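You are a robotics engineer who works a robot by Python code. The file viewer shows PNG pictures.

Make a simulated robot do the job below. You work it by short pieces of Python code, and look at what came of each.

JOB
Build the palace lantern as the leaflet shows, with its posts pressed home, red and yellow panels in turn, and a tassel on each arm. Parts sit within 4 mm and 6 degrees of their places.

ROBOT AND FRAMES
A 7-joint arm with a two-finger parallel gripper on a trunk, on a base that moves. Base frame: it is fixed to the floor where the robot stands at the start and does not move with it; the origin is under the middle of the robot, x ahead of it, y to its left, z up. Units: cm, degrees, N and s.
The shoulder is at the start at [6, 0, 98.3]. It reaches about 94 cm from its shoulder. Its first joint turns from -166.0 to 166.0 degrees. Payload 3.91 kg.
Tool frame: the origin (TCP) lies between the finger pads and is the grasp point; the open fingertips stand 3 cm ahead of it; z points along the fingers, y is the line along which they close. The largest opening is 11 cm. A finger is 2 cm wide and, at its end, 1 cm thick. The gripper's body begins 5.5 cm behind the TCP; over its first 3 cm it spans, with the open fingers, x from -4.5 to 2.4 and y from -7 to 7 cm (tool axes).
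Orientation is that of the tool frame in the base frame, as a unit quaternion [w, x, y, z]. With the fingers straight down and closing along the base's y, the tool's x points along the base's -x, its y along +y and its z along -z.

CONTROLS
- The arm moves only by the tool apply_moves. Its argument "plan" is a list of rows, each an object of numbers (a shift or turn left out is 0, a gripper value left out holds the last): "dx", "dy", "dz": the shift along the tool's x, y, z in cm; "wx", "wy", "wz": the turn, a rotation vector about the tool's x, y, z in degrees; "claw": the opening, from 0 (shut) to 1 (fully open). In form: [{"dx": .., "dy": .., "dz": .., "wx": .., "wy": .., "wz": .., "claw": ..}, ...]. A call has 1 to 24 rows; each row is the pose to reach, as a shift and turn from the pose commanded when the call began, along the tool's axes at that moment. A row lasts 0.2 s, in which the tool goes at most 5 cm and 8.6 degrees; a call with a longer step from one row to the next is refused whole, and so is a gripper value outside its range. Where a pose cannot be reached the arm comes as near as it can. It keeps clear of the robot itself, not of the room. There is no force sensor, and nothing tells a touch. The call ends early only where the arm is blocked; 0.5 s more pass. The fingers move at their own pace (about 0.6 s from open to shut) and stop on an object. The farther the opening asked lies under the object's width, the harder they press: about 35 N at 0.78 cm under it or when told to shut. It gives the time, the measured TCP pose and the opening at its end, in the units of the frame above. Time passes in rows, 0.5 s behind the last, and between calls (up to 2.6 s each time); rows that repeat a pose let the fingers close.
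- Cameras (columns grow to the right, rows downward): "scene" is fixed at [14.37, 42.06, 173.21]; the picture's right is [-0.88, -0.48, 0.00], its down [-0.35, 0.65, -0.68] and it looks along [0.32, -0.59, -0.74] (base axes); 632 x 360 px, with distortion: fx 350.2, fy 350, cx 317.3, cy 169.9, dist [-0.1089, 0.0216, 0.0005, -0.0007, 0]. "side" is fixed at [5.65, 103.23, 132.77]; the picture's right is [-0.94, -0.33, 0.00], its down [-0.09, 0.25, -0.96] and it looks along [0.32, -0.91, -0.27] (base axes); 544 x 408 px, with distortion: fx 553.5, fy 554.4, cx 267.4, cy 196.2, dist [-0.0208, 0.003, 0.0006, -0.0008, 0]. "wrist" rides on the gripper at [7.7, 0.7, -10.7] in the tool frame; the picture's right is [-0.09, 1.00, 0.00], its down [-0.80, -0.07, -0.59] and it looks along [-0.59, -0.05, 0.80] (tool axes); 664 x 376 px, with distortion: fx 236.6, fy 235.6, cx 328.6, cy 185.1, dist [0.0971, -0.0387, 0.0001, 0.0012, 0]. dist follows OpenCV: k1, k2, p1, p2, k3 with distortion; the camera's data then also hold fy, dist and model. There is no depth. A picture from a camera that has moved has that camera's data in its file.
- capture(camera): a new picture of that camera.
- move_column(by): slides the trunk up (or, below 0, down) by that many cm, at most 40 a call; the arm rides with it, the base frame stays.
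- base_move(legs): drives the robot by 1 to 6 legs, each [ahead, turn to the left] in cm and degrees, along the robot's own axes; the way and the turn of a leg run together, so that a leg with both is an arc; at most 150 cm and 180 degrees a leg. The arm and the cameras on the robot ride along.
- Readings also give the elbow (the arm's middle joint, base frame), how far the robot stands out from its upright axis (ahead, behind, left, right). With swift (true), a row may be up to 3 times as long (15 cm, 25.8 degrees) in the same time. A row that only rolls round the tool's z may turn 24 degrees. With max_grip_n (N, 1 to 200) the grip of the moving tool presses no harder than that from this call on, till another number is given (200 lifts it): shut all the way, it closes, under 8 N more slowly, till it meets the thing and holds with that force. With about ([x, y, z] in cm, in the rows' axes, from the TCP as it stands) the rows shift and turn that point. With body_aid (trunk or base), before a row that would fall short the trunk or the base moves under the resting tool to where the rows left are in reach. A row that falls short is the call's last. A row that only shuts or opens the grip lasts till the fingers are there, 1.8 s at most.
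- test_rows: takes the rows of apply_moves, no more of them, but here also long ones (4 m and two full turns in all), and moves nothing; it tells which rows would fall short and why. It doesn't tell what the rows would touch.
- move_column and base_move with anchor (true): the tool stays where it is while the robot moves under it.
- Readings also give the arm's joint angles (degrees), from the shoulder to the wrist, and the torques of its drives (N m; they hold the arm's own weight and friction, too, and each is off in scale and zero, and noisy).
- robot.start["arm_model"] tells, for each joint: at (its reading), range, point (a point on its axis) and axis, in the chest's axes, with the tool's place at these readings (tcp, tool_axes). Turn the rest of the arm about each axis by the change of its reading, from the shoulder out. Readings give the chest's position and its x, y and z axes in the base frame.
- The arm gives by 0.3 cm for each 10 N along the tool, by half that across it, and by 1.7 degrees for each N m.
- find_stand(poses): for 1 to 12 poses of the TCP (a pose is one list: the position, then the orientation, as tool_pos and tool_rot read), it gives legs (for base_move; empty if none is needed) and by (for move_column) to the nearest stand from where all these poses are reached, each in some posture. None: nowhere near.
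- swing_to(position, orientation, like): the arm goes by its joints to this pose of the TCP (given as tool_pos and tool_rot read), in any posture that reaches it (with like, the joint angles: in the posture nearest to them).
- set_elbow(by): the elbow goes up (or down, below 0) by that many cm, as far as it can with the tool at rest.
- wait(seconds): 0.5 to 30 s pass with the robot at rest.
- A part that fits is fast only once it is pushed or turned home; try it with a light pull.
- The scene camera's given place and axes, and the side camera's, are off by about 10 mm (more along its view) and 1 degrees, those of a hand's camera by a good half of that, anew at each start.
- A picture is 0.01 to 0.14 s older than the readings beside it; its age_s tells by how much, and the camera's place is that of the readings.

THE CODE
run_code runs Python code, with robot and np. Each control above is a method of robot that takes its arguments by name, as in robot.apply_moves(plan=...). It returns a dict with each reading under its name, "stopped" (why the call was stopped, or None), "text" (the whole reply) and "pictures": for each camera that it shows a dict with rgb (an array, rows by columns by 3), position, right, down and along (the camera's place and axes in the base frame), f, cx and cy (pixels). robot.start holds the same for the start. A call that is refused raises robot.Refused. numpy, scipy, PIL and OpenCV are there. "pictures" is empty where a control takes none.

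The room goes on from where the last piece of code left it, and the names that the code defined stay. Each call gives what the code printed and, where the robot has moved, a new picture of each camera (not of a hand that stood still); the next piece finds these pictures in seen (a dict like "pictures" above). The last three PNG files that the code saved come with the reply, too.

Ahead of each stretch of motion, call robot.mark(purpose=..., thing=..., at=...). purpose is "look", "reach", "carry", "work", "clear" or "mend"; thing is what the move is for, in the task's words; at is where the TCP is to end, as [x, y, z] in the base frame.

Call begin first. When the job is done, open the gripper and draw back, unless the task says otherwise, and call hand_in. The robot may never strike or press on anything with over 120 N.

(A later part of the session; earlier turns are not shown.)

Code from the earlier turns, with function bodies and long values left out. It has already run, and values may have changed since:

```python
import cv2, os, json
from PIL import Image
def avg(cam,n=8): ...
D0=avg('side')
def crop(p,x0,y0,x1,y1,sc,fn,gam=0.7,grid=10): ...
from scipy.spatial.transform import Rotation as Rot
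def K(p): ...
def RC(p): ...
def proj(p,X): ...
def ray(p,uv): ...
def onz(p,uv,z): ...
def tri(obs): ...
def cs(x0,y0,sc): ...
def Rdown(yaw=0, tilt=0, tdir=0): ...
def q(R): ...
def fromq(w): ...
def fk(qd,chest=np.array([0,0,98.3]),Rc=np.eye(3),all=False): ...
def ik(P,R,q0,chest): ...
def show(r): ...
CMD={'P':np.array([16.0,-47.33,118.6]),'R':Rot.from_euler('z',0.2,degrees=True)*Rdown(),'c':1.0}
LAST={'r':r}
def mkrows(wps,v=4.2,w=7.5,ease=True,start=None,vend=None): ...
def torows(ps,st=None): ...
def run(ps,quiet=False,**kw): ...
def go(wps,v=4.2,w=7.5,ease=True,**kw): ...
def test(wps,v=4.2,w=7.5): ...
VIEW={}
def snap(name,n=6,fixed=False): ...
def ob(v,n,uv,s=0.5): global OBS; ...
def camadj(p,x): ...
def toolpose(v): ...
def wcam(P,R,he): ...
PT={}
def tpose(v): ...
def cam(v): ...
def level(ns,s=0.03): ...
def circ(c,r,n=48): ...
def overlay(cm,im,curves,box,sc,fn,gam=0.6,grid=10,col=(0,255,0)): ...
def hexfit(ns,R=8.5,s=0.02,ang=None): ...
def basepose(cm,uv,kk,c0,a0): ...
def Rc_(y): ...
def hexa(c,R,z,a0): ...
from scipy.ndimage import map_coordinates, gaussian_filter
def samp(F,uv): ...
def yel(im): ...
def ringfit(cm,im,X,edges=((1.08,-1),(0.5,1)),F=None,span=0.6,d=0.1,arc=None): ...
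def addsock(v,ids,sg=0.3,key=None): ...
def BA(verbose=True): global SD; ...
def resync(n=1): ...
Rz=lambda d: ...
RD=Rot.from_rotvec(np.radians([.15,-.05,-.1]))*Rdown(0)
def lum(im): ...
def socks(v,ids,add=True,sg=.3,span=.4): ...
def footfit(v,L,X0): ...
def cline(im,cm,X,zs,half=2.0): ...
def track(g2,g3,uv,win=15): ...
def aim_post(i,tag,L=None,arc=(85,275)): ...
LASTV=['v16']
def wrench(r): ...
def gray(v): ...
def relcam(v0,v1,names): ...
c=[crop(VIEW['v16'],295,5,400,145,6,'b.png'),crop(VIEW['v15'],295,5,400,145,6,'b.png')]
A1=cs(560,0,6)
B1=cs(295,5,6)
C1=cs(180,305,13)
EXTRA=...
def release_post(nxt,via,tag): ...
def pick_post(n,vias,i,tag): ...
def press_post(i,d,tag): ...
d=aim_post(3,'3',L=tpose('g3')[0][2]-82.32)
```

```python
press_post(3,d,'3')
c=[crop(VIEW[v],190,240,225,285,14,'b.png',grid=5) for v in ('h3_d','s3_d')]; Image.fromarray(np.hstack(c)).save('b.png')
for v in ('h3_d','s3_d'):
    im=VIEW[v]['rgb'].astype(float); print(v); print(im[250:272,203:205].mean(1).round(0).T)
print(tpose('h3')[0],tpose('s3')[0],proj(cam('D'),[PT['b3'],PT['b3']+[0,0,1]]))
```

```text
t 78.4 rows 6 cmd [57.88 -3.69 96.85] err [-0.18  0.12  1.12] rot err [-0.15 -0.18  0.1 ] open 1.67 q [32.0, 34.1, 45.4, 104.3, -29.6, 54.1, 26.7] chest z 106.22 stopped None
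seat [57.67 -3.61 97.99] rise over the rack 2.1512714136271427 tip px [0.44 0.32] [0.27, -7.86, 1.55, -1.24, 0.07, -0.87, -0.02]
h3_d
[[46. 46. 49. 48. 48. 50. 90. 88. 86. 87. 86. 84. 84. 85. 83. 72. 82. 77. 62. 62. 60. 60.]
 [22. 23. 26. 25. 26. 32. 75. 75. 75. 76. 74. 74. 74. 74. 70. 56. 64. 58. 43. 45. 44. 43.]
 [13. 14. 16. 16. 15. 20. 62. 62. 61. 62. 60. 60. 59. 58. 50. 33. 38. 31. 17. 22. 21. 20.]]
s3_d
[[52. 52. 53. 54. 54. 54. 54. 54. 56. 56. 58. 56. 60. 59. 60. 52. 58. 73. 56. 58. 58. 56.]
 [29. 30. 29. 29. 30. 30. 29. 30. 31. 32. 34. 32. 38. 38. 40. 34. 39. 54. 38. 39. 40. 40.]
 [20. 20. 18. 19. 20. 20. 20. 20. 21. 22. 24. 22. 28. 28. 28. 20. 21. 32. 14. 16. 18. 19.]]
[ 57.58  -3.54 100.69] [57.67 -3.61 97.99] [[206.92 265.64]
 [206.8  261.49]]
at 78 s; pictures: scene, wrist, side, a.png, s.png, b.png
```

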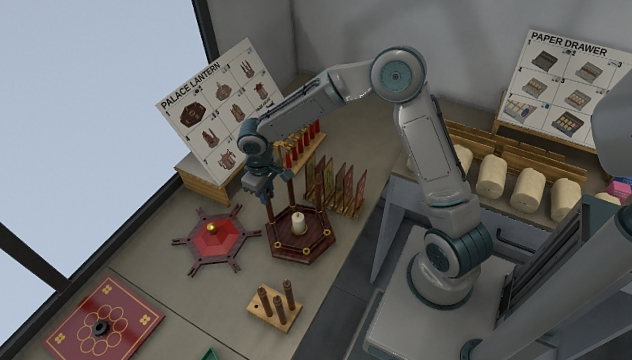

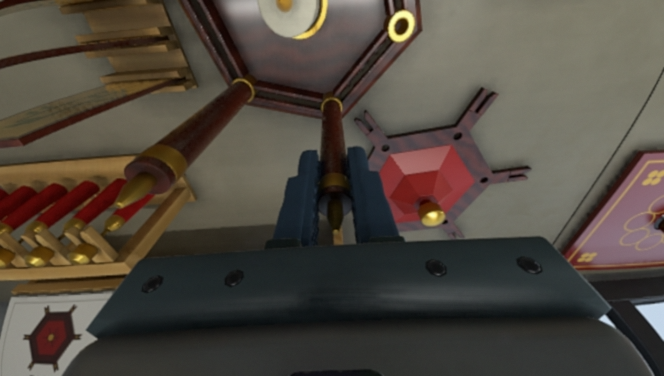

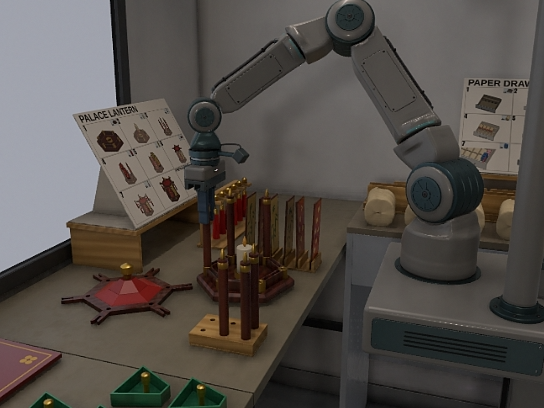

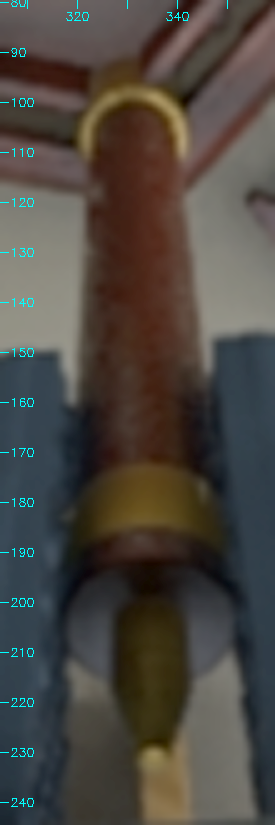

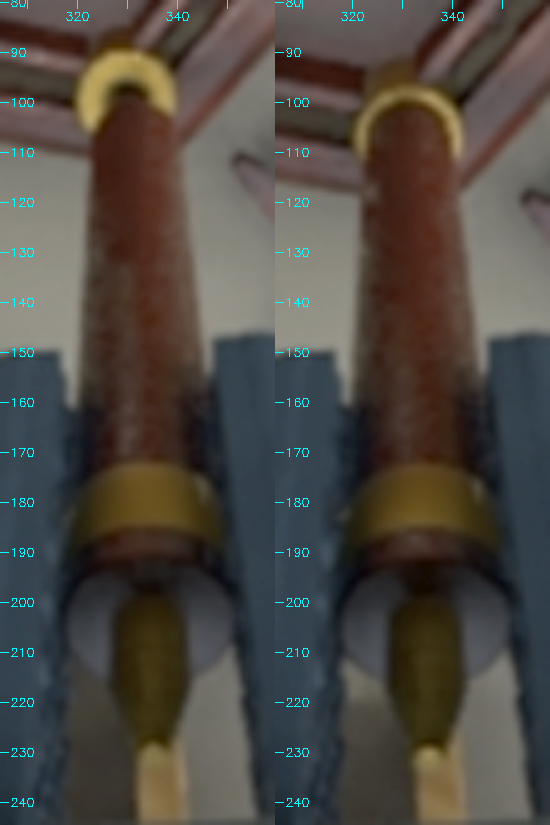

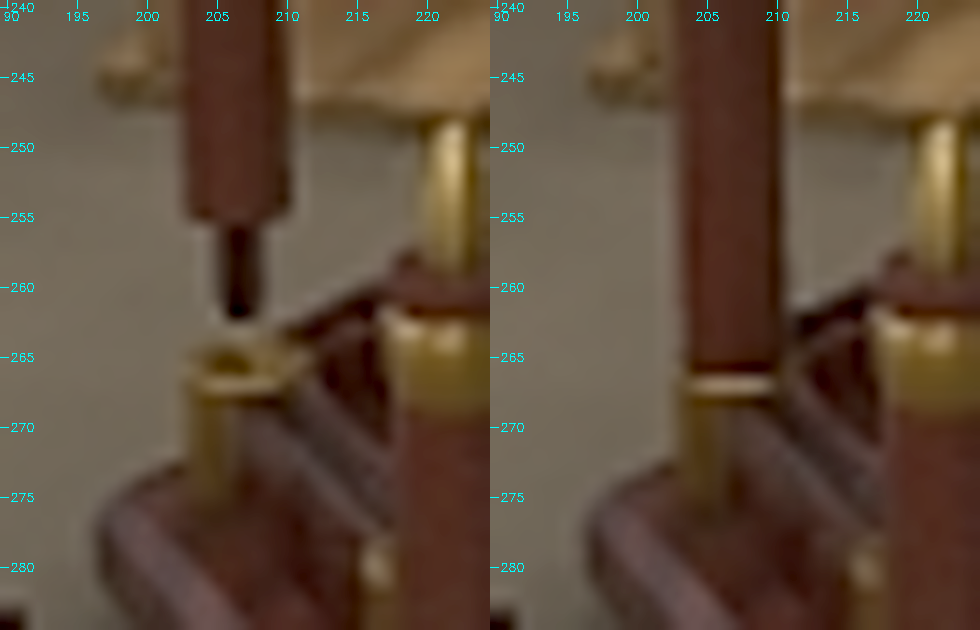

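```python
release_post('pF',[[49,6.5,104.8]],'4')
pick_post('pF',[[39.5,12.5,101.7],[40.6,0,102]],0,'4')
d=aim_post(0,'4',L=tpose('g4')[0][2]-82.32)
```

```text
t 81.5 rows 13 cmd [ 39.37  15.59 103.  ] err [-0.11  0.04  0.02] rot err [-0.26 -0.06 -0.01] open 2.57 q [20.1, 12.5, 59.8, 123.9, -14.1, 50.5, 48.5] chest z 106.29 stopped None
pin seen off by [0.39 3.84] px
t 83.7 rows 6 cmd [39.4  15.54 95.72] err [-0.04 -0.06  0.1 ] rot err [-0.26 -0.06  0.1 ] open 1.64 q [11.5, 22.1, 52.5, 128.4, -27.2, 41.0, 60.3] chest z 106.25 stopped None
grip [39.29 15.52 95.85] post [39.32 15.47 98.63]
t 86.2 rows 10 cmd [ 41.31  -7.88 100.6 ] err [-0.13  0.14  0.06] rot err [-0.15 -0.06  0.1 ] open 1.64 q [56.0, 5.4, 53.8, 133.3, -6.4, 43.6, 2.6] chest z 106.3 stopped None
foot rel [ 0.15 -0.05 13.53] 0.33 foot [41.02 -7.84 87.11] socket seen [41.33 -7.93 84.44] 11.2 map [41.36 -7.91 84.44] foot-socket [-0.31  0.09]
scene (array([-0.88, -0.47,  0.  ]), [(88, np.float64(0.03), np.float64(2.15)), (89, np.float64(-0.09), np.float64(2.03)), (90, np.float64(-0.09), np.float64(2.08))])
side (array([-0.95, -0.3 ,  0.  ]), [(88, np.float64(-0.1), np.float64(2.1)), (89, np.float64(0.16), np.float64(1.62)), (90, np.float64(0.19), np.float64(1.62))])
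at 86 s; pictures: scene, wrist, side, a.png
```

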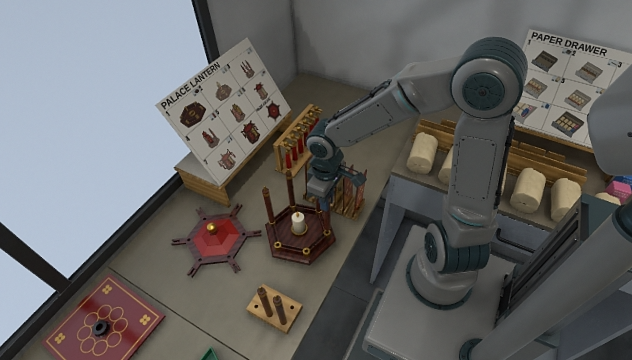

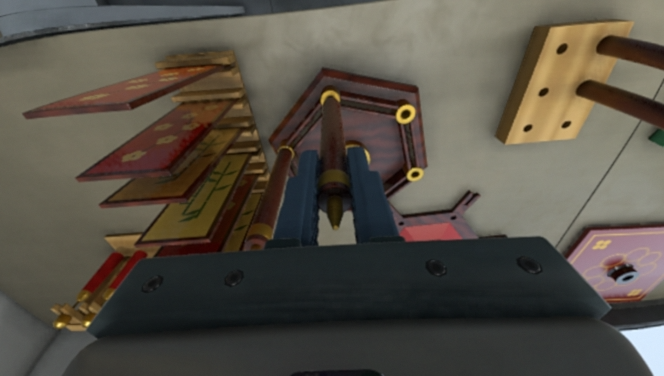

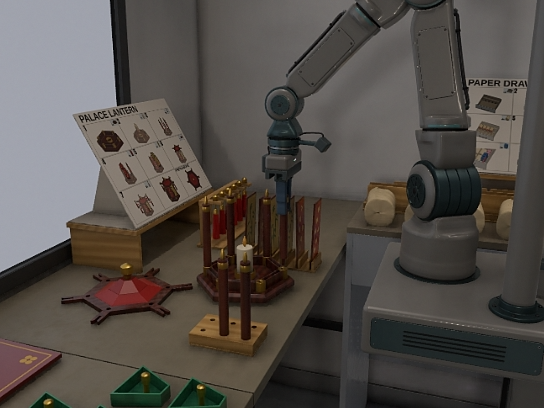

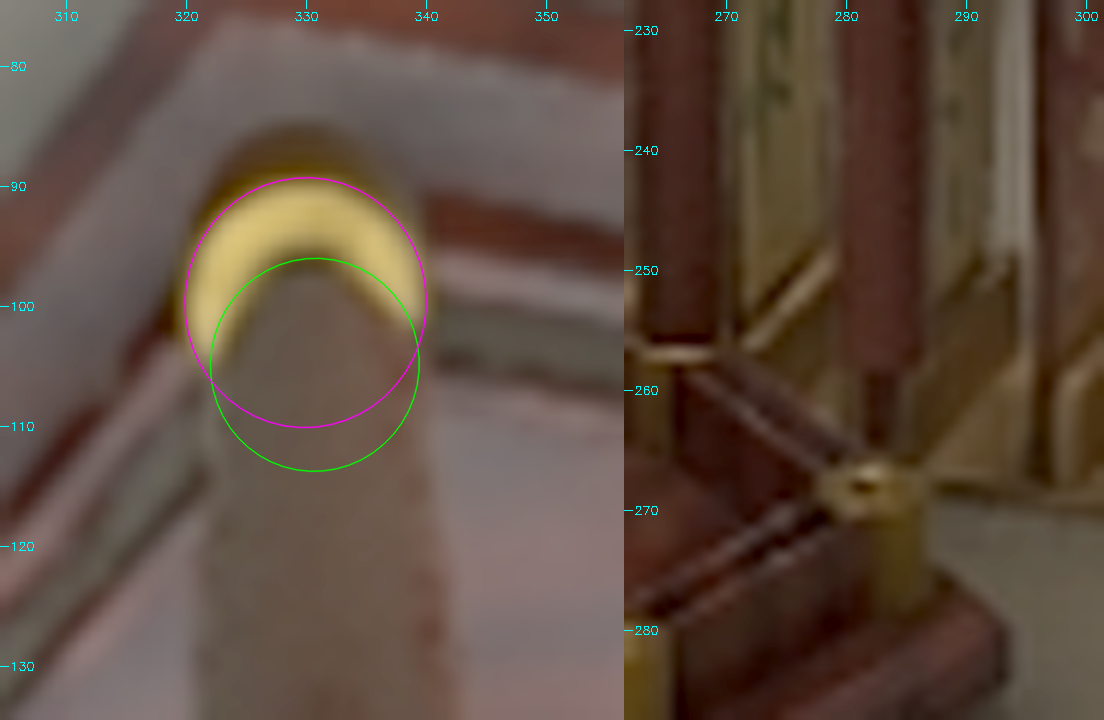

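```python
press_post(0,[-.2,.09],'4')
c=[crop(VIEW[v],265,245,300,285,12,'b.png',grid=5) for v in ('h4_d','s4_d')]; Image.fromarray(np.hstack(c)).save('b.png')
```

```text
t 87.8 rows 6 cmd [41.49 -7.91 96.85] err [-0.04  0.    1.01] rot err [-0.26 -0.29  0.1 ] open 1.72 q [51.7, 11.0, 50.9, 134.8, -13.8, 38.8, 9.8] chest z 106.34 stopped None
seat [41.41 -7.86 97.84] rise over the rack 1.9914193157011937 tip px [0.04 2.97] [0.5, -2.02, 1.18, -0.31, 0.15, -0.6, 0.02]
at 88 s; pictures: scene, wrist, side, a.png, s.png, b.png
```

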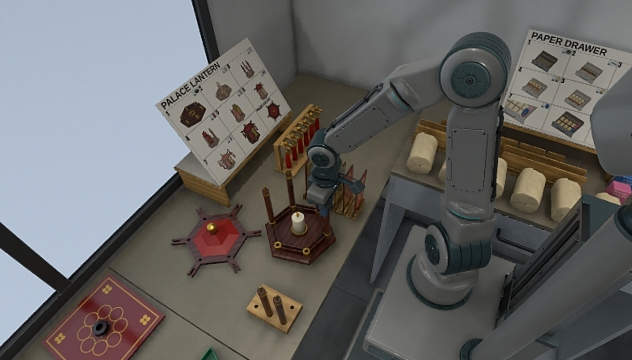

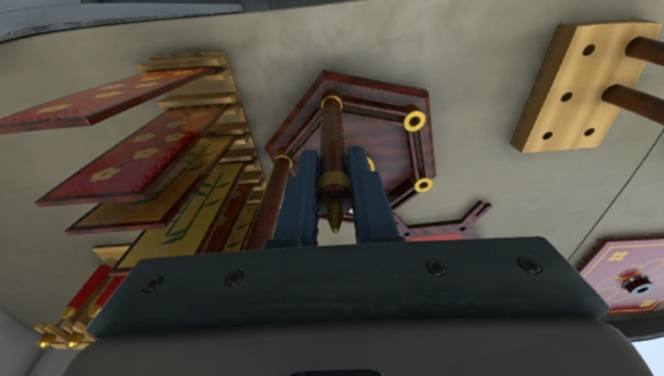

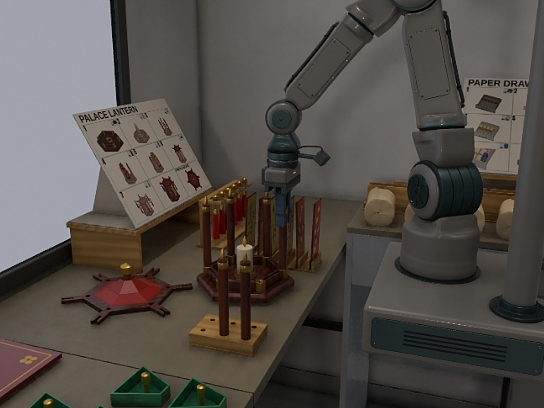

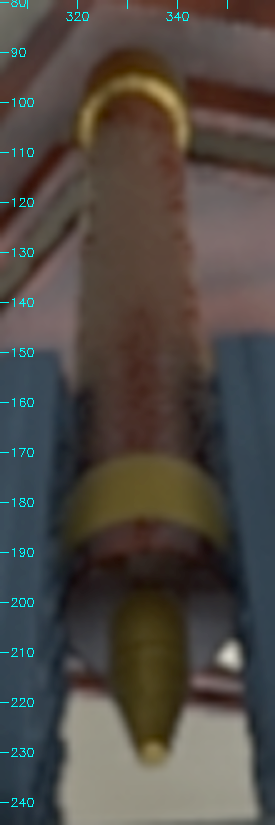

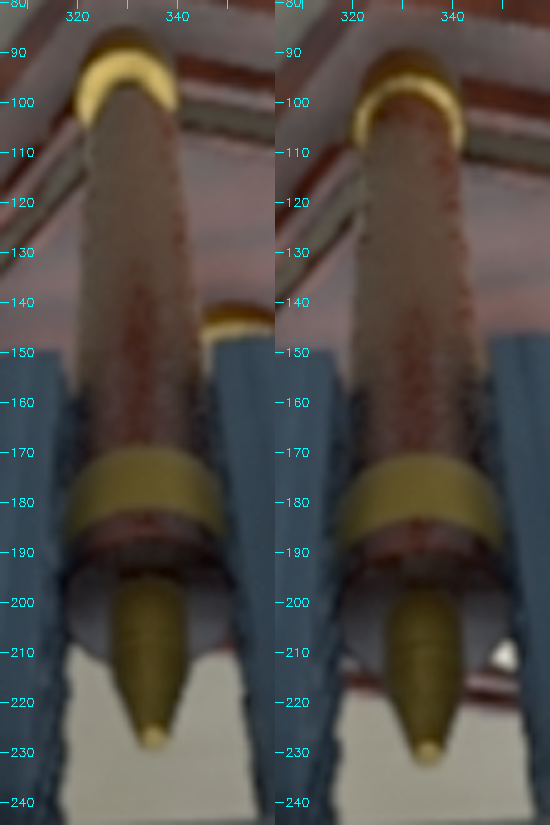

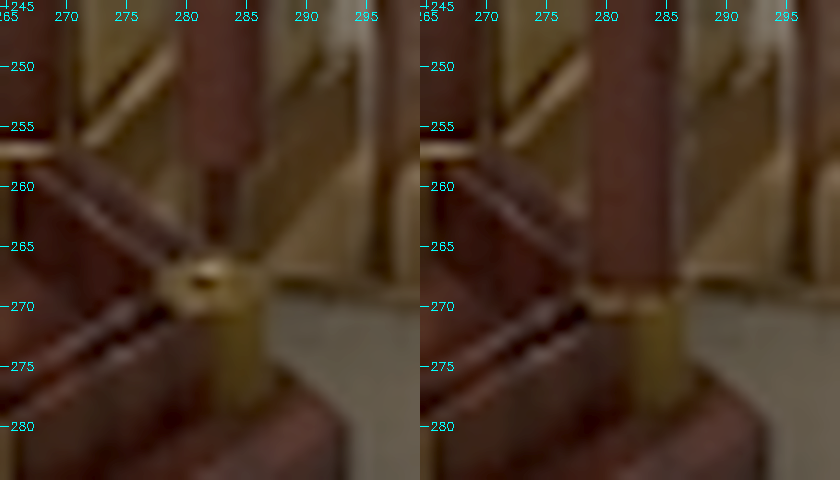

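```python
def release_post(nxt,via,tag):
    Pv,_=tpose(LASTV[0]); robot.mark(purpose='clear',thing='post',at=[round(Pv[0],1),round(Pv[1],1),104.3])
    P=np.r_[CMD['P'][:2]*.5+Pv[:2]*.5+[.05,0],97.5]
    ps=[(P,RD,1.9/11),(P+[0,0,.2],RD,2.6/11)]; st=dict(P=ps[-1][0],R=RD,c=2.6/11)
    T=np.r_[PT[nxt][:2]+[.1,.0],103.0]
    ps+=mkrows([(np.r_[P[:2],104.4],RD,2.6,3.6)]+[(np.array(v_),RD,2.6) for v_ in via]+[(T,RD,2.6)],start=st)
    robot.mark(purpose='reach',thing='post',at=[T[0].round(1),T[1].round(1),95.8])
    run(ps); snap('a'+tag,n=4); LASTV[0]='a'+tag
    X=np.r_[PT[nxt][:2],96.8]; im=VIEW['a'+tag]['rgb'].astype(float)
    c,u,s_=ringfit(cam('a'+tag),im,X,edges=((.85,1),),F=im[...,1],arc=(-110,110),span=.6); print('post top seen off by',(c-X)[:2],round(s_,1))
    overlay(cam('a'+tag),VIEW['a'+tag],[circ(X,.85)],(290,60,380,170),5,'p.png'); assert np.abs(c-X).max()<.35
release_post('pB',[[42,6,104.8]],'5')
pick_post('pB',[[44.8,17,101.7],[49,9,101.8]],2,'5')
d=aim_post(2,'5',L=tpose('g5')[0][2]-82.32)
```

```text
t 90.8 rows 13 cmd [ 43.6   19.66 103.  ] err [-0.14 -0.15  0.2 ] rot err [-0.04  0.05 -0.01] open 2.57 q [11.8, 23.1, 57.4, 113.7, -23.5, 55.6, 57.5] chest z 106.38 stopped None
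post top seen off by [0.07 0.05] 6.3
t 92.9 rows 6 cmd [43.62 19.76 95.72] err [-0.15  0.13  0.16] rot err [-0.04  0.05 -0.01] open 1.68 q [5.5, 30.2, 50.8, 117.9, -32.3, 46.6, 65.0] chest z 106.4 stopped None
grip [43.42 19.87 95.84] post [43.5  19.66 98.6 ]
t 95.2 rows 9 cmd [ 51.81   2.4  100.6 ] err [-0.   -0.03  0.22] rot err [-0.04  0.05 -0.01] open 1.68 q [33.8, 26.5, 54.4, 113.3, -26.6, 53.6, 34.5] chest z 106.39 stopped None
foot rel [-0.16 -0.05 13.52] 0.48 foot [51.99  2.43 87.34] socket seen [51.96  2.38 84.44] 11.7 map [51.86  2.37 84.44] foot-socket [0.03 0.05]
scene (array([-0.73, -0.68,  0.  ]), [(88, np.float64(0.06), np.float64(1.43)), (89, np.float64(0.08), np.float64(1.4)), (90, np.float64(0.03), np.float64(1.35))])
side (array([-0.91, -0.42,  0.  ]), [(88, np.float64(0.25), np.float64(2.05)), (89, np.float64(-0.06), np.float64(1.62)), (90, np.float64(-0.01), np.float64(1.68))])
at 95 s; pictures: scene, wrist, side, p.png, a.png
```

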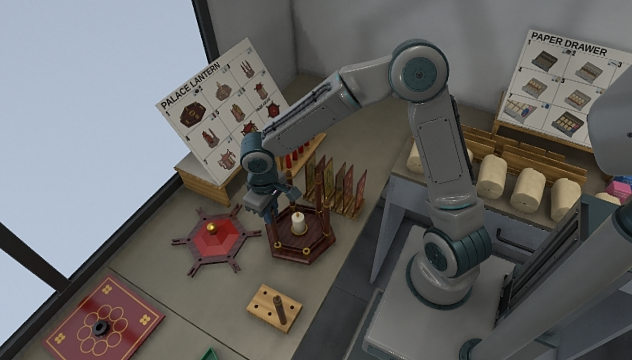

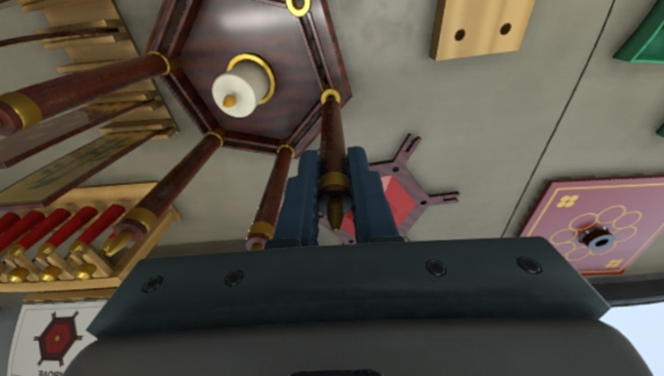

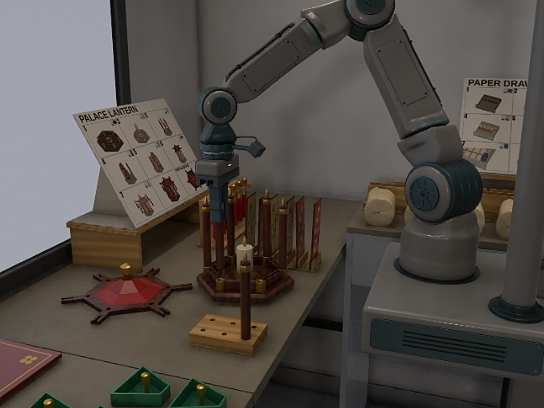

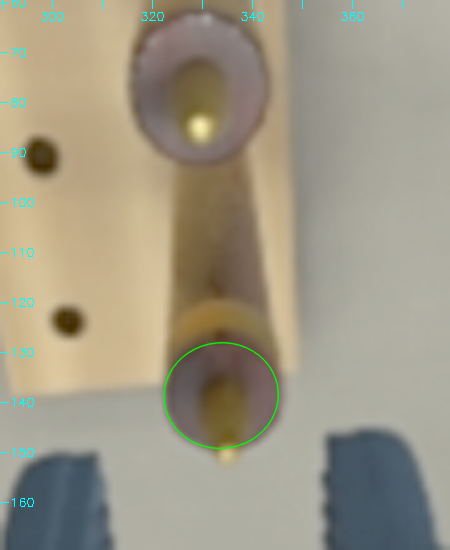

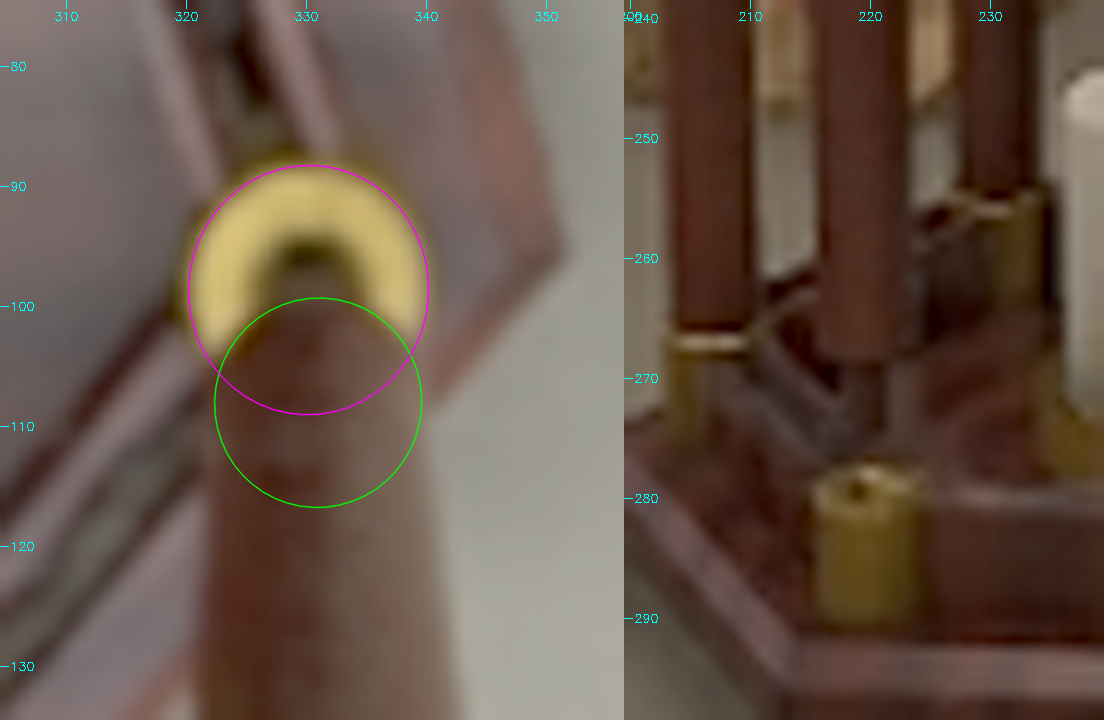

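```python
press_post(2,[.06,.05],'5')
c=[crop(VIEW[v],202,255,237,295,12,'b.png',grid=5) for v in ('h5_d','s5_d')]; Image.fromarray(np.hstack(c)).save('b.png')
rise=tpose('s5')[0][2]-tpose('g5')[0][2]; slip=(track(gray('h5'),gray('s5'),[(335,232)],11)[0][1]-232)/14; print(rise,slip)
assert rise+slip<2.35
release_post('pC',[[46,11,104.6]],'6')
pick_post('pC',[[39.8,16.5,101.7],[42,8,101.8]],1,'6')
d=aim_post(1,'6',L=tpose('g6')[0][2]-82.32)
```

```text
t 96.7 rows 6 cmd [51.94  2.37 96.85] err [-0.24  0.06  1.15] rot err [-0.04 -0.06 -0.01] open 1.68 q [30.9, 29.1, 51.1, 114.8, -29.7, 49.9, 36.9] chest z 106.29 stopped None
seat [51.71  2.43 97.92] rise over the rack 2.0794032279766412 tip px [-0.11  0.18] [0.18, -6.61, -0.34, -0.77, -0.25, -0.94, 0.08]
2.0794032279766412 0.012964522
t 99.3 rows 11 cmd [ 39.41  19.65 103.  ] err [-0.15  0.08  0.19] rot err [-0.26  0.05 -0.01] open 2.59 q [14.4, 18.5, 62.1, 119.7, -20.6, 53.3, 59.6] chest z 106.2 stopped None
post top seen off by [0.09 0.03] 7.2
t 101.2 rows 6 cmd [39.44 19.67 95.72] err [-0.11 -0.02  0.2 ] rot err [-0.15  0.05 -0.01] open 1.67 q [5.2, 26.1, 52.5, 124.0, -30.6, 43.6, 67.8] chest z 106.2 stopped None
grip [39.33 19.69 95.82] post [39.31 19.65 98.59]
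t 103.5 rows 9 cmd [ 43.59   0.3  100.6 ] err [-0.31  0.06  0.17] rot err [-0.15  0.05 -0.01] open 1.67 q [46.9, 12.6, 61.3, 129.0, -15.6, 45.9, 25.2] chest z 106.18 stopped None
foot rel [ 0.05 -0.   13.5 ] 0.5 foot [43.21  0.31 87.19] socket seen [43.55  0.28 84.44] 10.6 map [43.64  0.27 84.44] foot-socket [-0.34  0.03]
scene (array([-0.82, -0.57,  0.  ]), [(88, np.float64(0.25), np.float64(1.35)), (89, np.float64(0.3), np.float64(1.35)), (90, np.float64(0.3), np.float64(1.3))])
side (array([-0.94, -0.34,  0.  ]), [(88, np.float64(-0.1), np.float64(2.55)), (89, np.float64(0.1), np.float64(2.15)), (90, np.float64(-0.1), np.float64(2.55))])
at 104 s; pictures: scene, wrist, side, b.png, p.png, a.png
```

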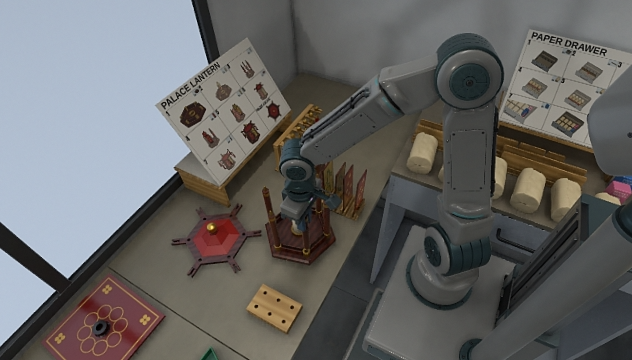

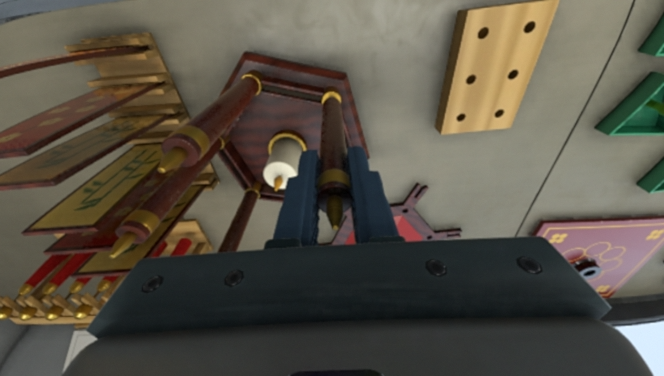

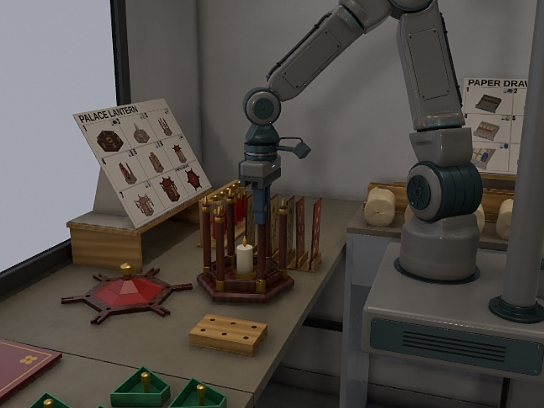

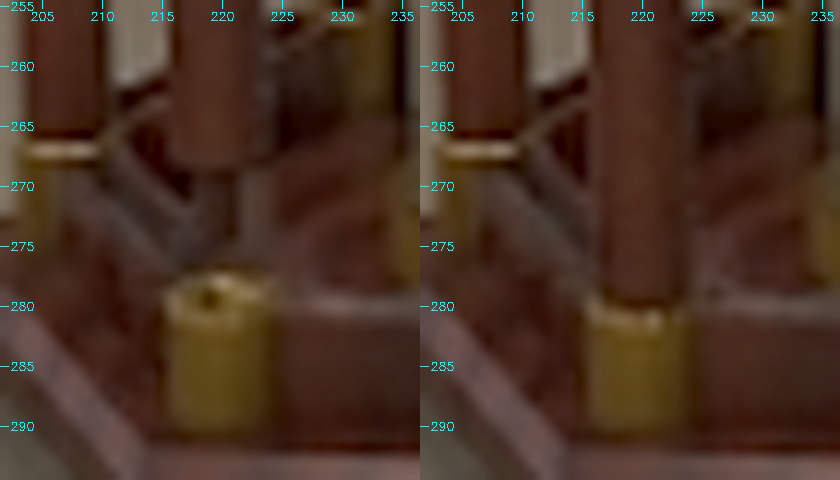

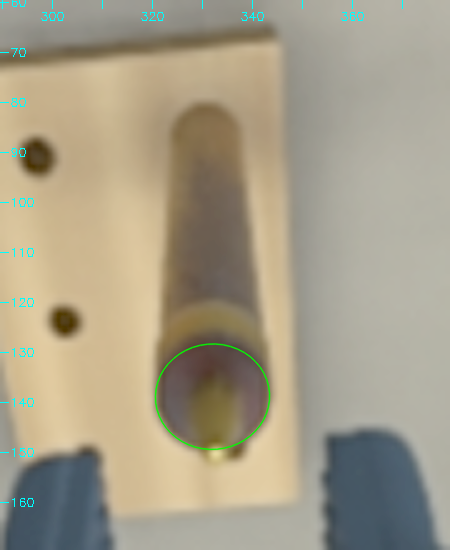

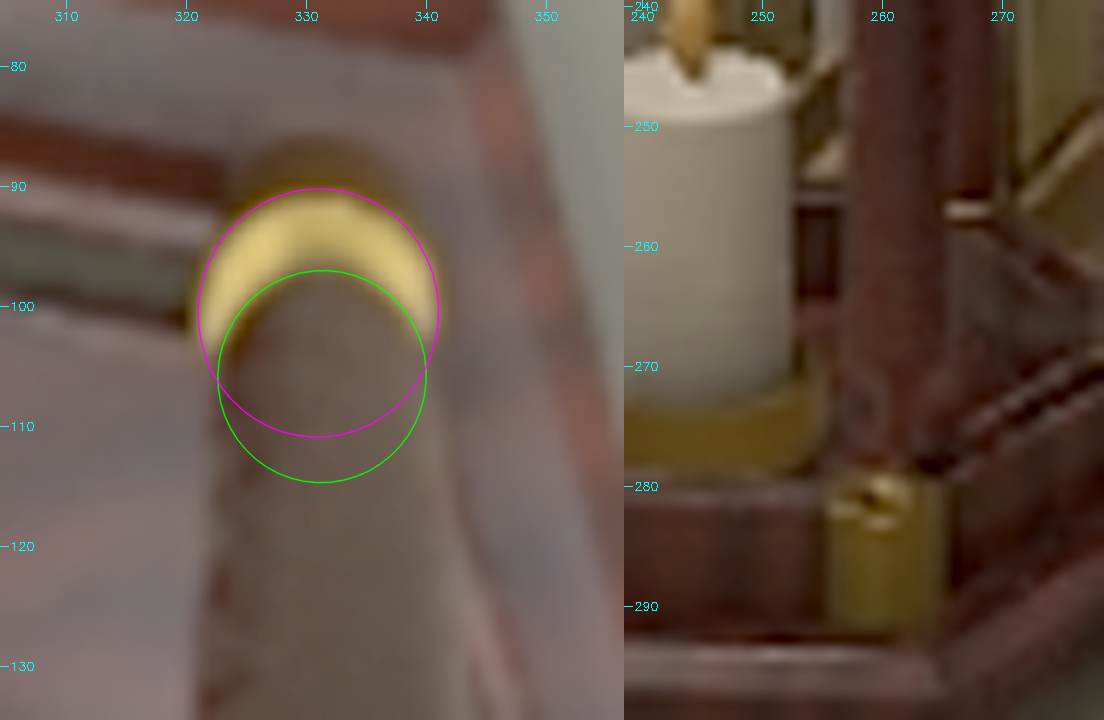

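```python
press_post(1,[-.25,.03],'6')
c=[crop(VIEW[v],243,258,278,298,12,'b.png',grid=5) for v in ('h6_d','s6_d')]; Image.fromarray(np.hstack(c)).save('b.png')
rise=tpose('s6')[0][2]-tpose('g6')[0][2]; slip=(track(gray('h6'),gray('s6'),[(335,232)],11)[0][1]-232)/14; print(rise,slip)
# rectified leaflet from both fixed cameras
def rect(im,q4,W=1300,H=900):
    M=cv2.getPerspectiveTransform(np.float32(q4),np.float32([[0,0],[W,0],[W,H],[0,H]])); return cv2.warpPerspective(im,M,(W,H),flags=cv2.INTER_CUBIC)
im=rect(D0['rgb'],[(72.3,113.6),(163.6,97.8),(211.7,186.3),(135.5,228.5)]); Image.fromarray((255*(im/255.)**.6).astype(np.uint8)).save('c.png')
```

```text
t 105.1 rows 6 cmd [43.82  0.27 96.85] err [-0.07  0.1   1.03] rot err [-0.26 -0.18 -0.01] open 1.7 q [42.5, 18.1, 58.2, 130.2, -23.4, 42.3, 32.4] chest z 106.2 stopped None
seat [43.72  0.39 97.85] rise over the rack 2.0320013578984657 tip px [3.68 4.03] [-0.03, -3.11, 1.21, -0.08, 0.13, -0.66, 0.04]
2.0320013578984657 0.28799874
at 105 s; pictures: scene, wrist, side, s.png, b.png, c.png
```

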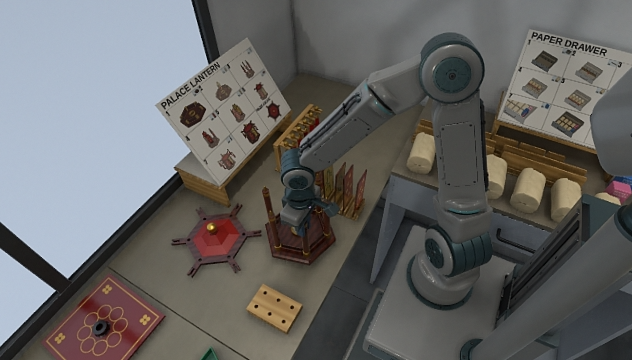

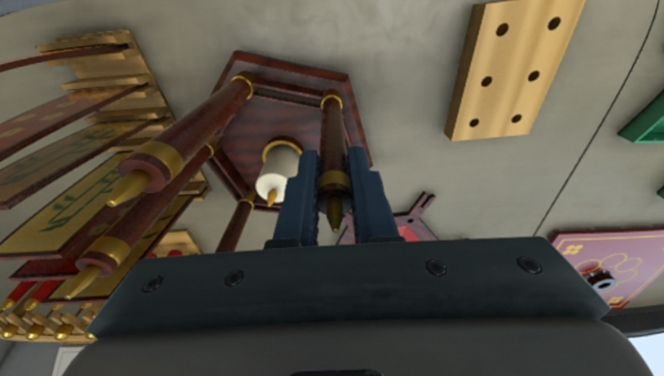

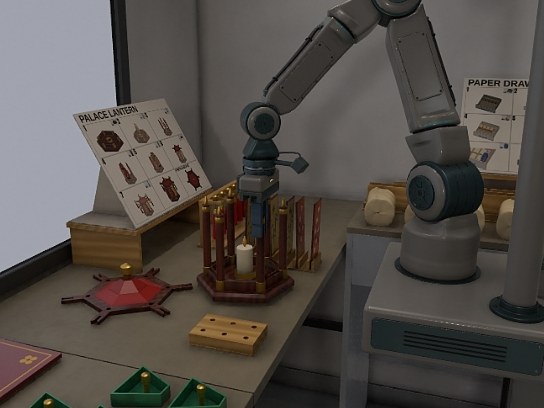

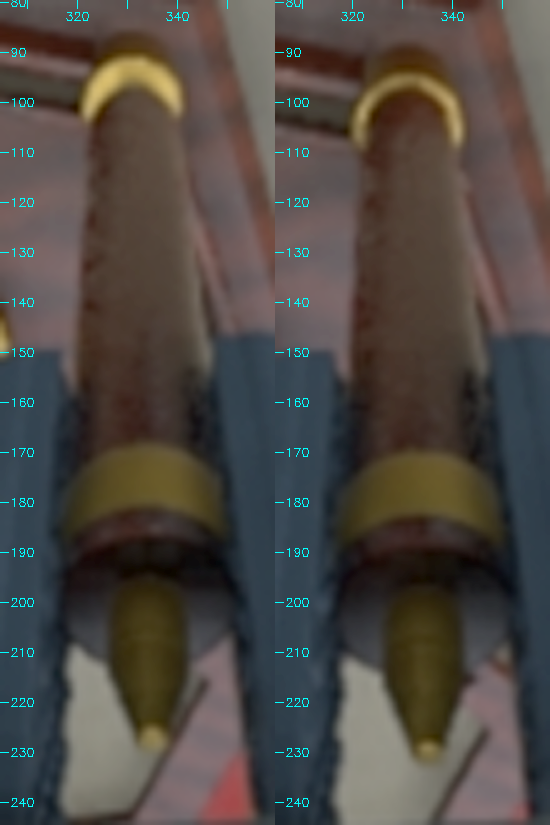

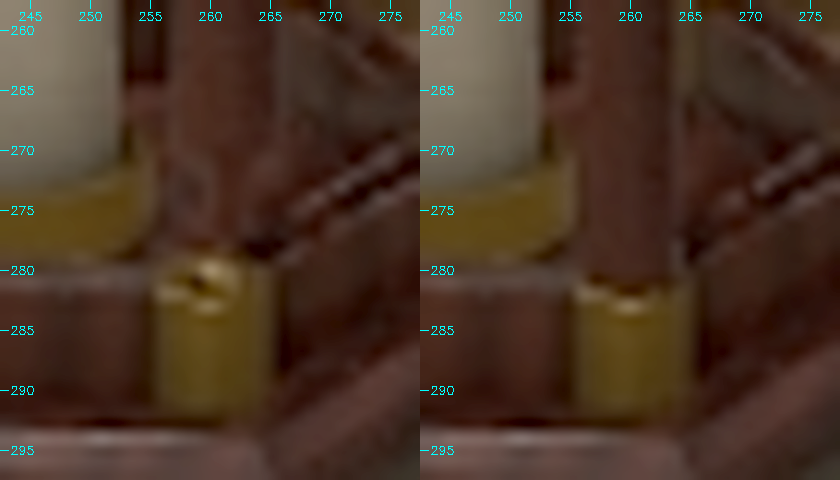

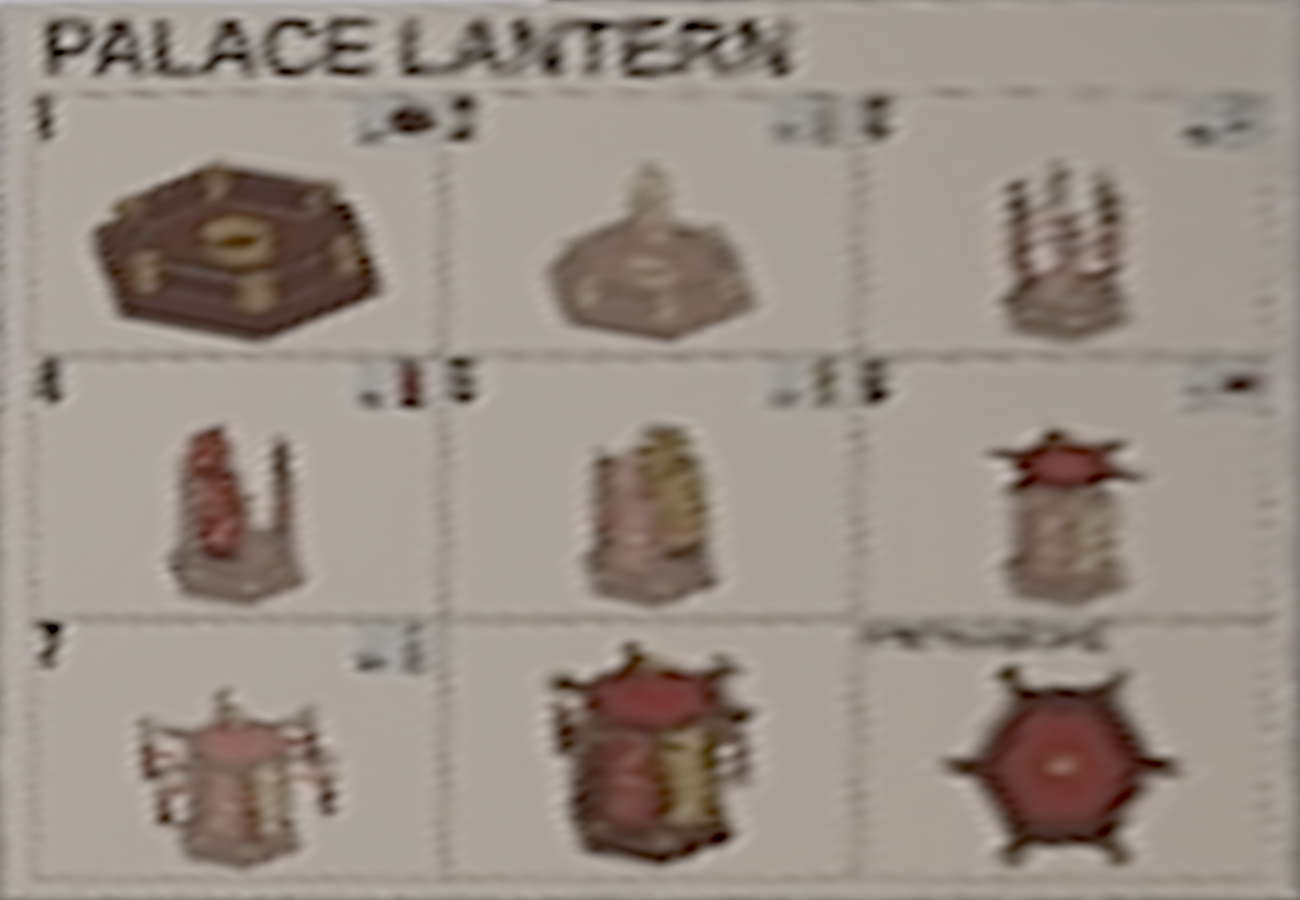

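```python
def ortho(v,O,ex,ey,xr,yr,res=.02,cm=None,gam=.7):
    cm=cm or cam(v); xs=np.arange(xr[0],xr[1],res); ys=np.arange(yr[1],yr[0],-res); XX,YY=np.meshgrid(xs,ys)
    Pp=np.array(O,float)+XX.reshape(-1,1)*np.array(ex)+YY.reshape(-1,1)*np.array(ey); u=proj(cm,Pp).astype(np.float32).reshape(*XX.shape,2)
    im=cv2.remap(VIEW[v]['rgb'],u[...,0],u[...,1],cv2.INTER_CUBIC); im=(255*(im/255.)**gam).astype(np.uint8)
    for x in np.arange(np.ceil(xr[0]*2)/2,xr[1],.5):
        X=int((x-xr[0])/res); cv2.line(im,(X,0),(X,6),(0,255,255),1)
        if abs(x-round(x))<.01: cv2.putText(im,'%g'%x,(X-8,18),0,.4,(0,255,255),1)
    for y in np.arange(np.ceil(yr[0]*2)/2,yr[1],.5):
        Y=int((yr[1]-y)/res); cv2.line(im,(0,Y),(6,Y),(0,255,255),1)
        if abs(y-round(y))<.01: cv2.putText(im,'%g'%y,(8,Y+4),0,.4,(0,255,255),1)
    return im
def wall(i):
    A_,B_=PT['b%d'%i],PT['b%d'%((i+1)%6)]; e_=(B_-A_); e_[2]=0; e_/=np.linalg.norm(e_); return (A_+B_)/2,e_,np.cross([0,0,1.],e_)
ims=[]
for v,i in (('v13',1),('v14',0),('v9',2)):
    M,e_,n_=wall(i); ims.append(ortho(v,M,e_,n_,(-6,6),(-1.6,1.6),.01))
Image.fromarray(np.vstack(ims)).save('a.png')
Image.fromarray(np.vstack([ortho('v10',[0,0,82.4],[1,0,0],[0,1,0],(35.5,57),(-26,-17.5),.016),ortho('v11',[0,0,82.4],[1,0,0],[0,1,0],(35.5,57),(-26.5,-22.5),.016)])).save('b.png')
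crop(VIEW['v4'],150,0,540,130,3,'c.png',gam=.55,grid=20);
for i in range(6): print(i,wall(i)[0],np.degrees(np.arctan2(wall(i)[1][1],wall(i)[1][0])).round(2),np.linalg.norm(PT['b%d'%i]-PT['b%d'%((i+1)%6)]).round(3))
for i in range(6): print(i,PT['p%dfar'%i],PT['p%dnear'%i])
```

```text
0 [42.5  -3.82 84.44] 74.43 8.492
1 [47.75  1.32 84.44] 14.35 8.492
2 [54.83 -0.66 84.44] -45.59 8.485
3 [56.66 -7.78 84.44] -105.62 8.498
4 [ 51.4  -12.93  84.44] -165.61 8.496
5 [ 44.32 -10.95  84.44] 134.3 8.487
0 [ 54.15 -24.94  96.95] [ 54.13 -18.74  96.95]
1 [ 50.77 -24.96  96.94] [ 50.78 -18.7   96.94]
2 [ 48.41 -24.97  96.94] [ 48.42 -18.64  96.94]
3 [ 44.01 -25.01  96.94] [ 44.03 -18.69  96.94]
4 [ 41.62 -24.97  96.94] [ 41.66 -18.76  96.94]
5 [ 37.23 -24.94  96.94] [ 37.25 -18.8   96.94]
at 105 s; pictures: a.png, b.png, c.png
```

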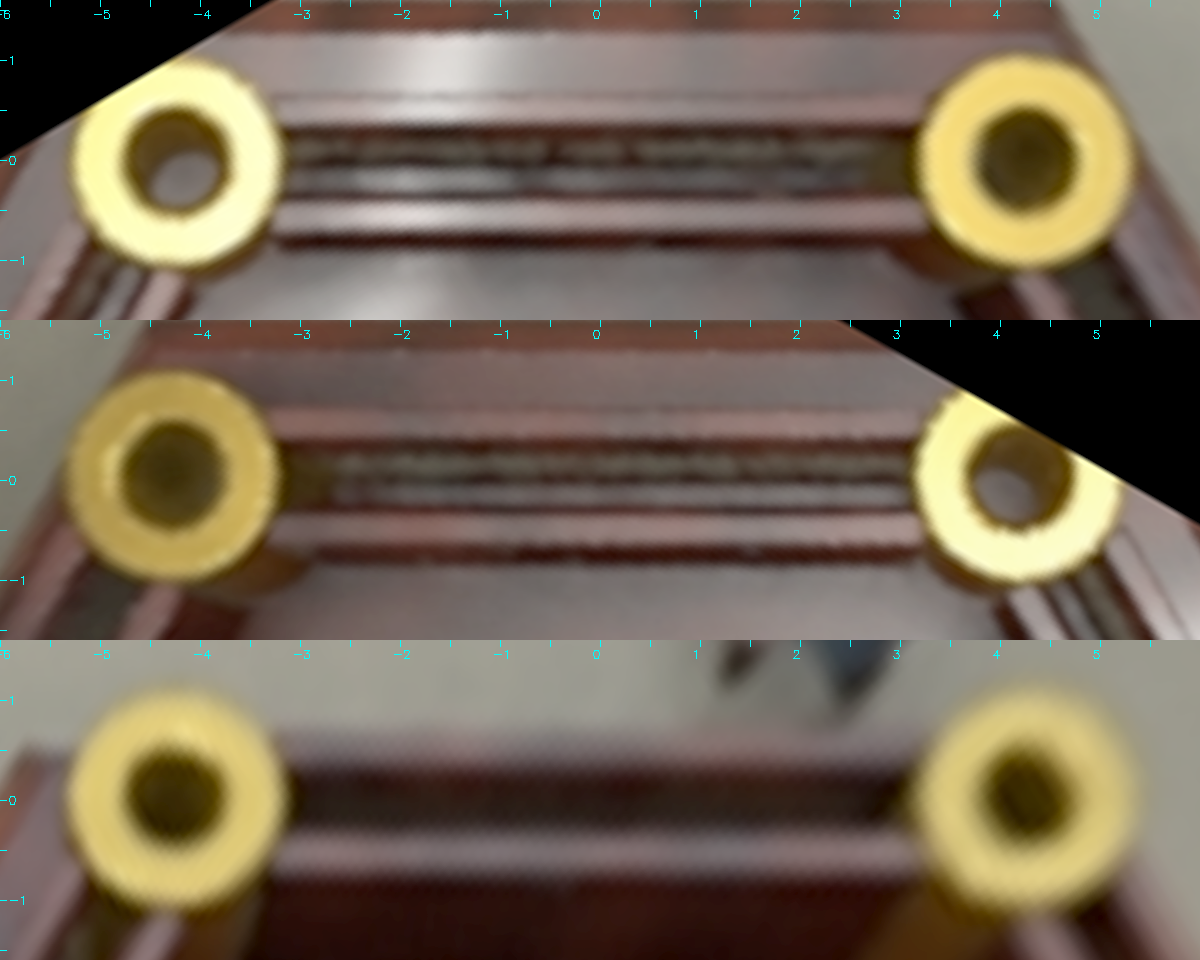

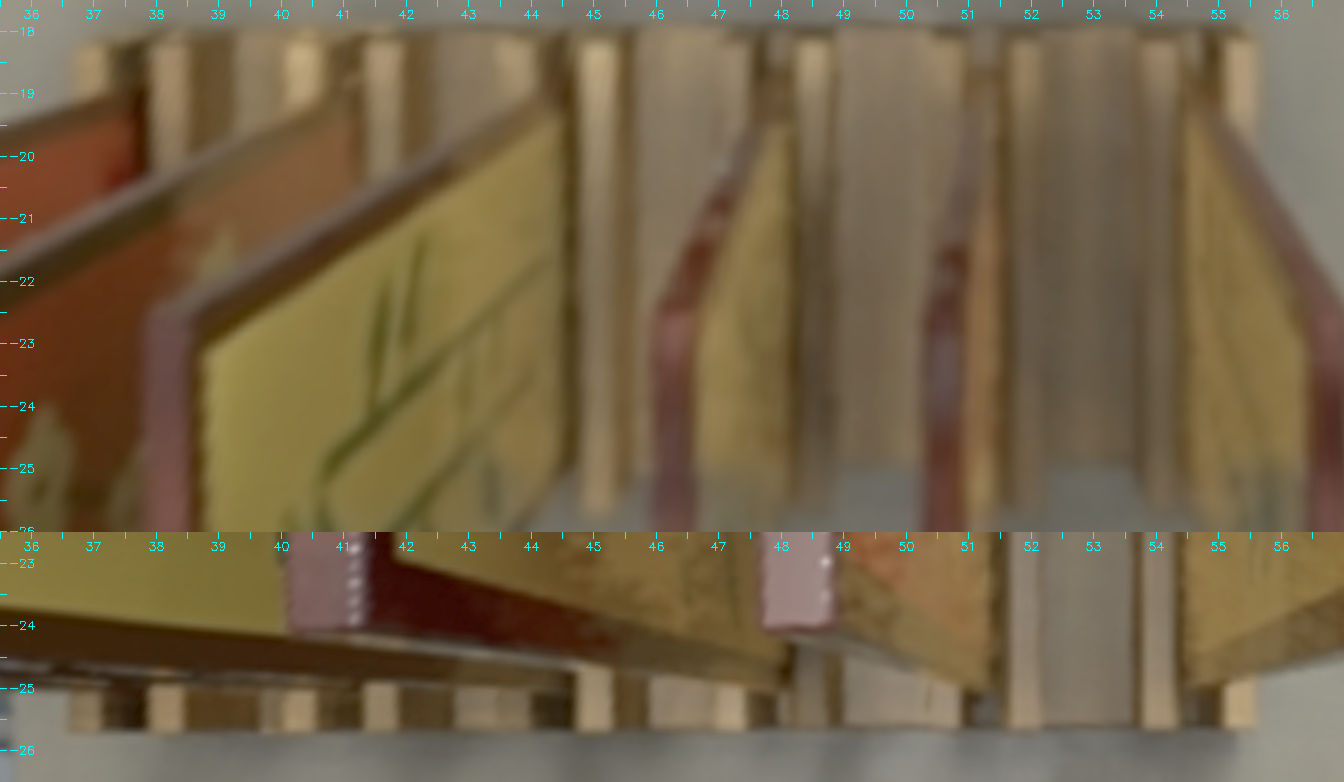

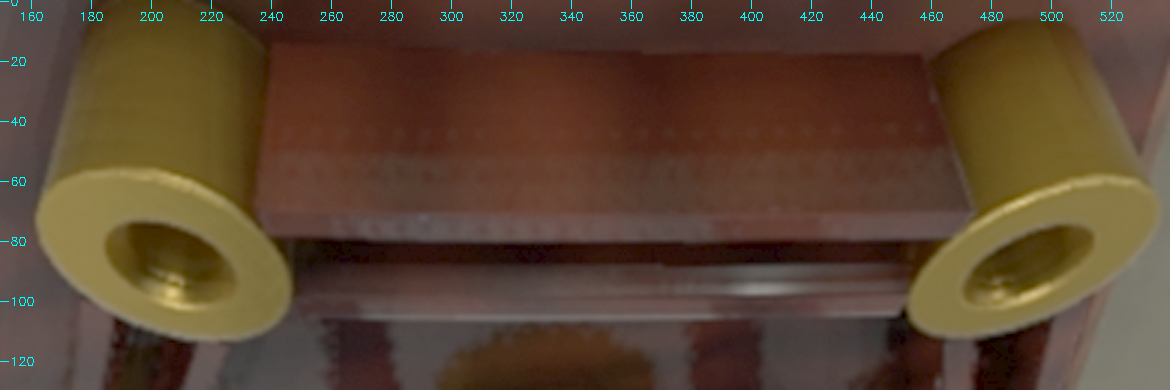

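```python
SLOT=[54.7,51.25,47.85,44.42,41.0,37.6]; YP=-21.85
RB=Rot.from_rotvec(np.radians([.25,-.05,-.1]))   # small bias so that the measured tool stands plumb
def RY(y): return RB*Rdown(y)
Pv,_=tpose('s6'); robot.mark(purpose='clear',thing='post',at=[43.7,0.3,104.3])
P=np.r_[CMD['P'][:2]*.5+Pv[:2]*.5+[.0,-.05],97.5]
ps=[(P,RD,1.9/11),(P+[0,0,.2],RD,2.6/11)]; st=dict(P=ps[-1][0],R=RD,c=2.6/11)
T=np.array([37.5,YP,102.5])
ps+=mkrows([(np.r_[P[:2],104.3],RY(-3),2.6,3.6),([42,-9,105.5],RY(-45),2.5),([38.5,-19.5,104.8],RY(-82),2.4),(T,RY(-90),2.4)],start=st,w=8)
print(len(ps),robot.test_rows(plan=torows(ps))['text'])
robot.mark(purpose='reach',thing='red panel',at=[37.6,YP,97.5])
run(ps); p=snap('q1',fixed=True); Pv,Rv=tpose('q1'); print(Pv,np.degrees((Rv*Rdown(-90).inv()).as_rotvec()))
overlay(cam('q1'),p,[np.array([PT['p%dfar'%i],PT['p%dnear'%i]]) for i in range(6)],(250,0,560,230),4,'a.png',grid=20);
crop(VIEW['q1_d'],190,180,300,305,8,'b.png');
```

```text
16 every row is in reach
t 108.8 rows 16 cmd [ 37.5  -21.85 102.5 ] err [-0.1   0.14  0.2 ] rot err [-0.25  0.21 -0.06] open 2.47 q [69.3, 2.4, 40.4, 130.8, -2.1, 47.5, 62.9] chest z 106.22 stopped None
[ 37.5  -21.75 102.72] [ 0.04  0.1  -0.14]
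at 109 s; pictures: scene, wrist, side, a.png, b.png
```

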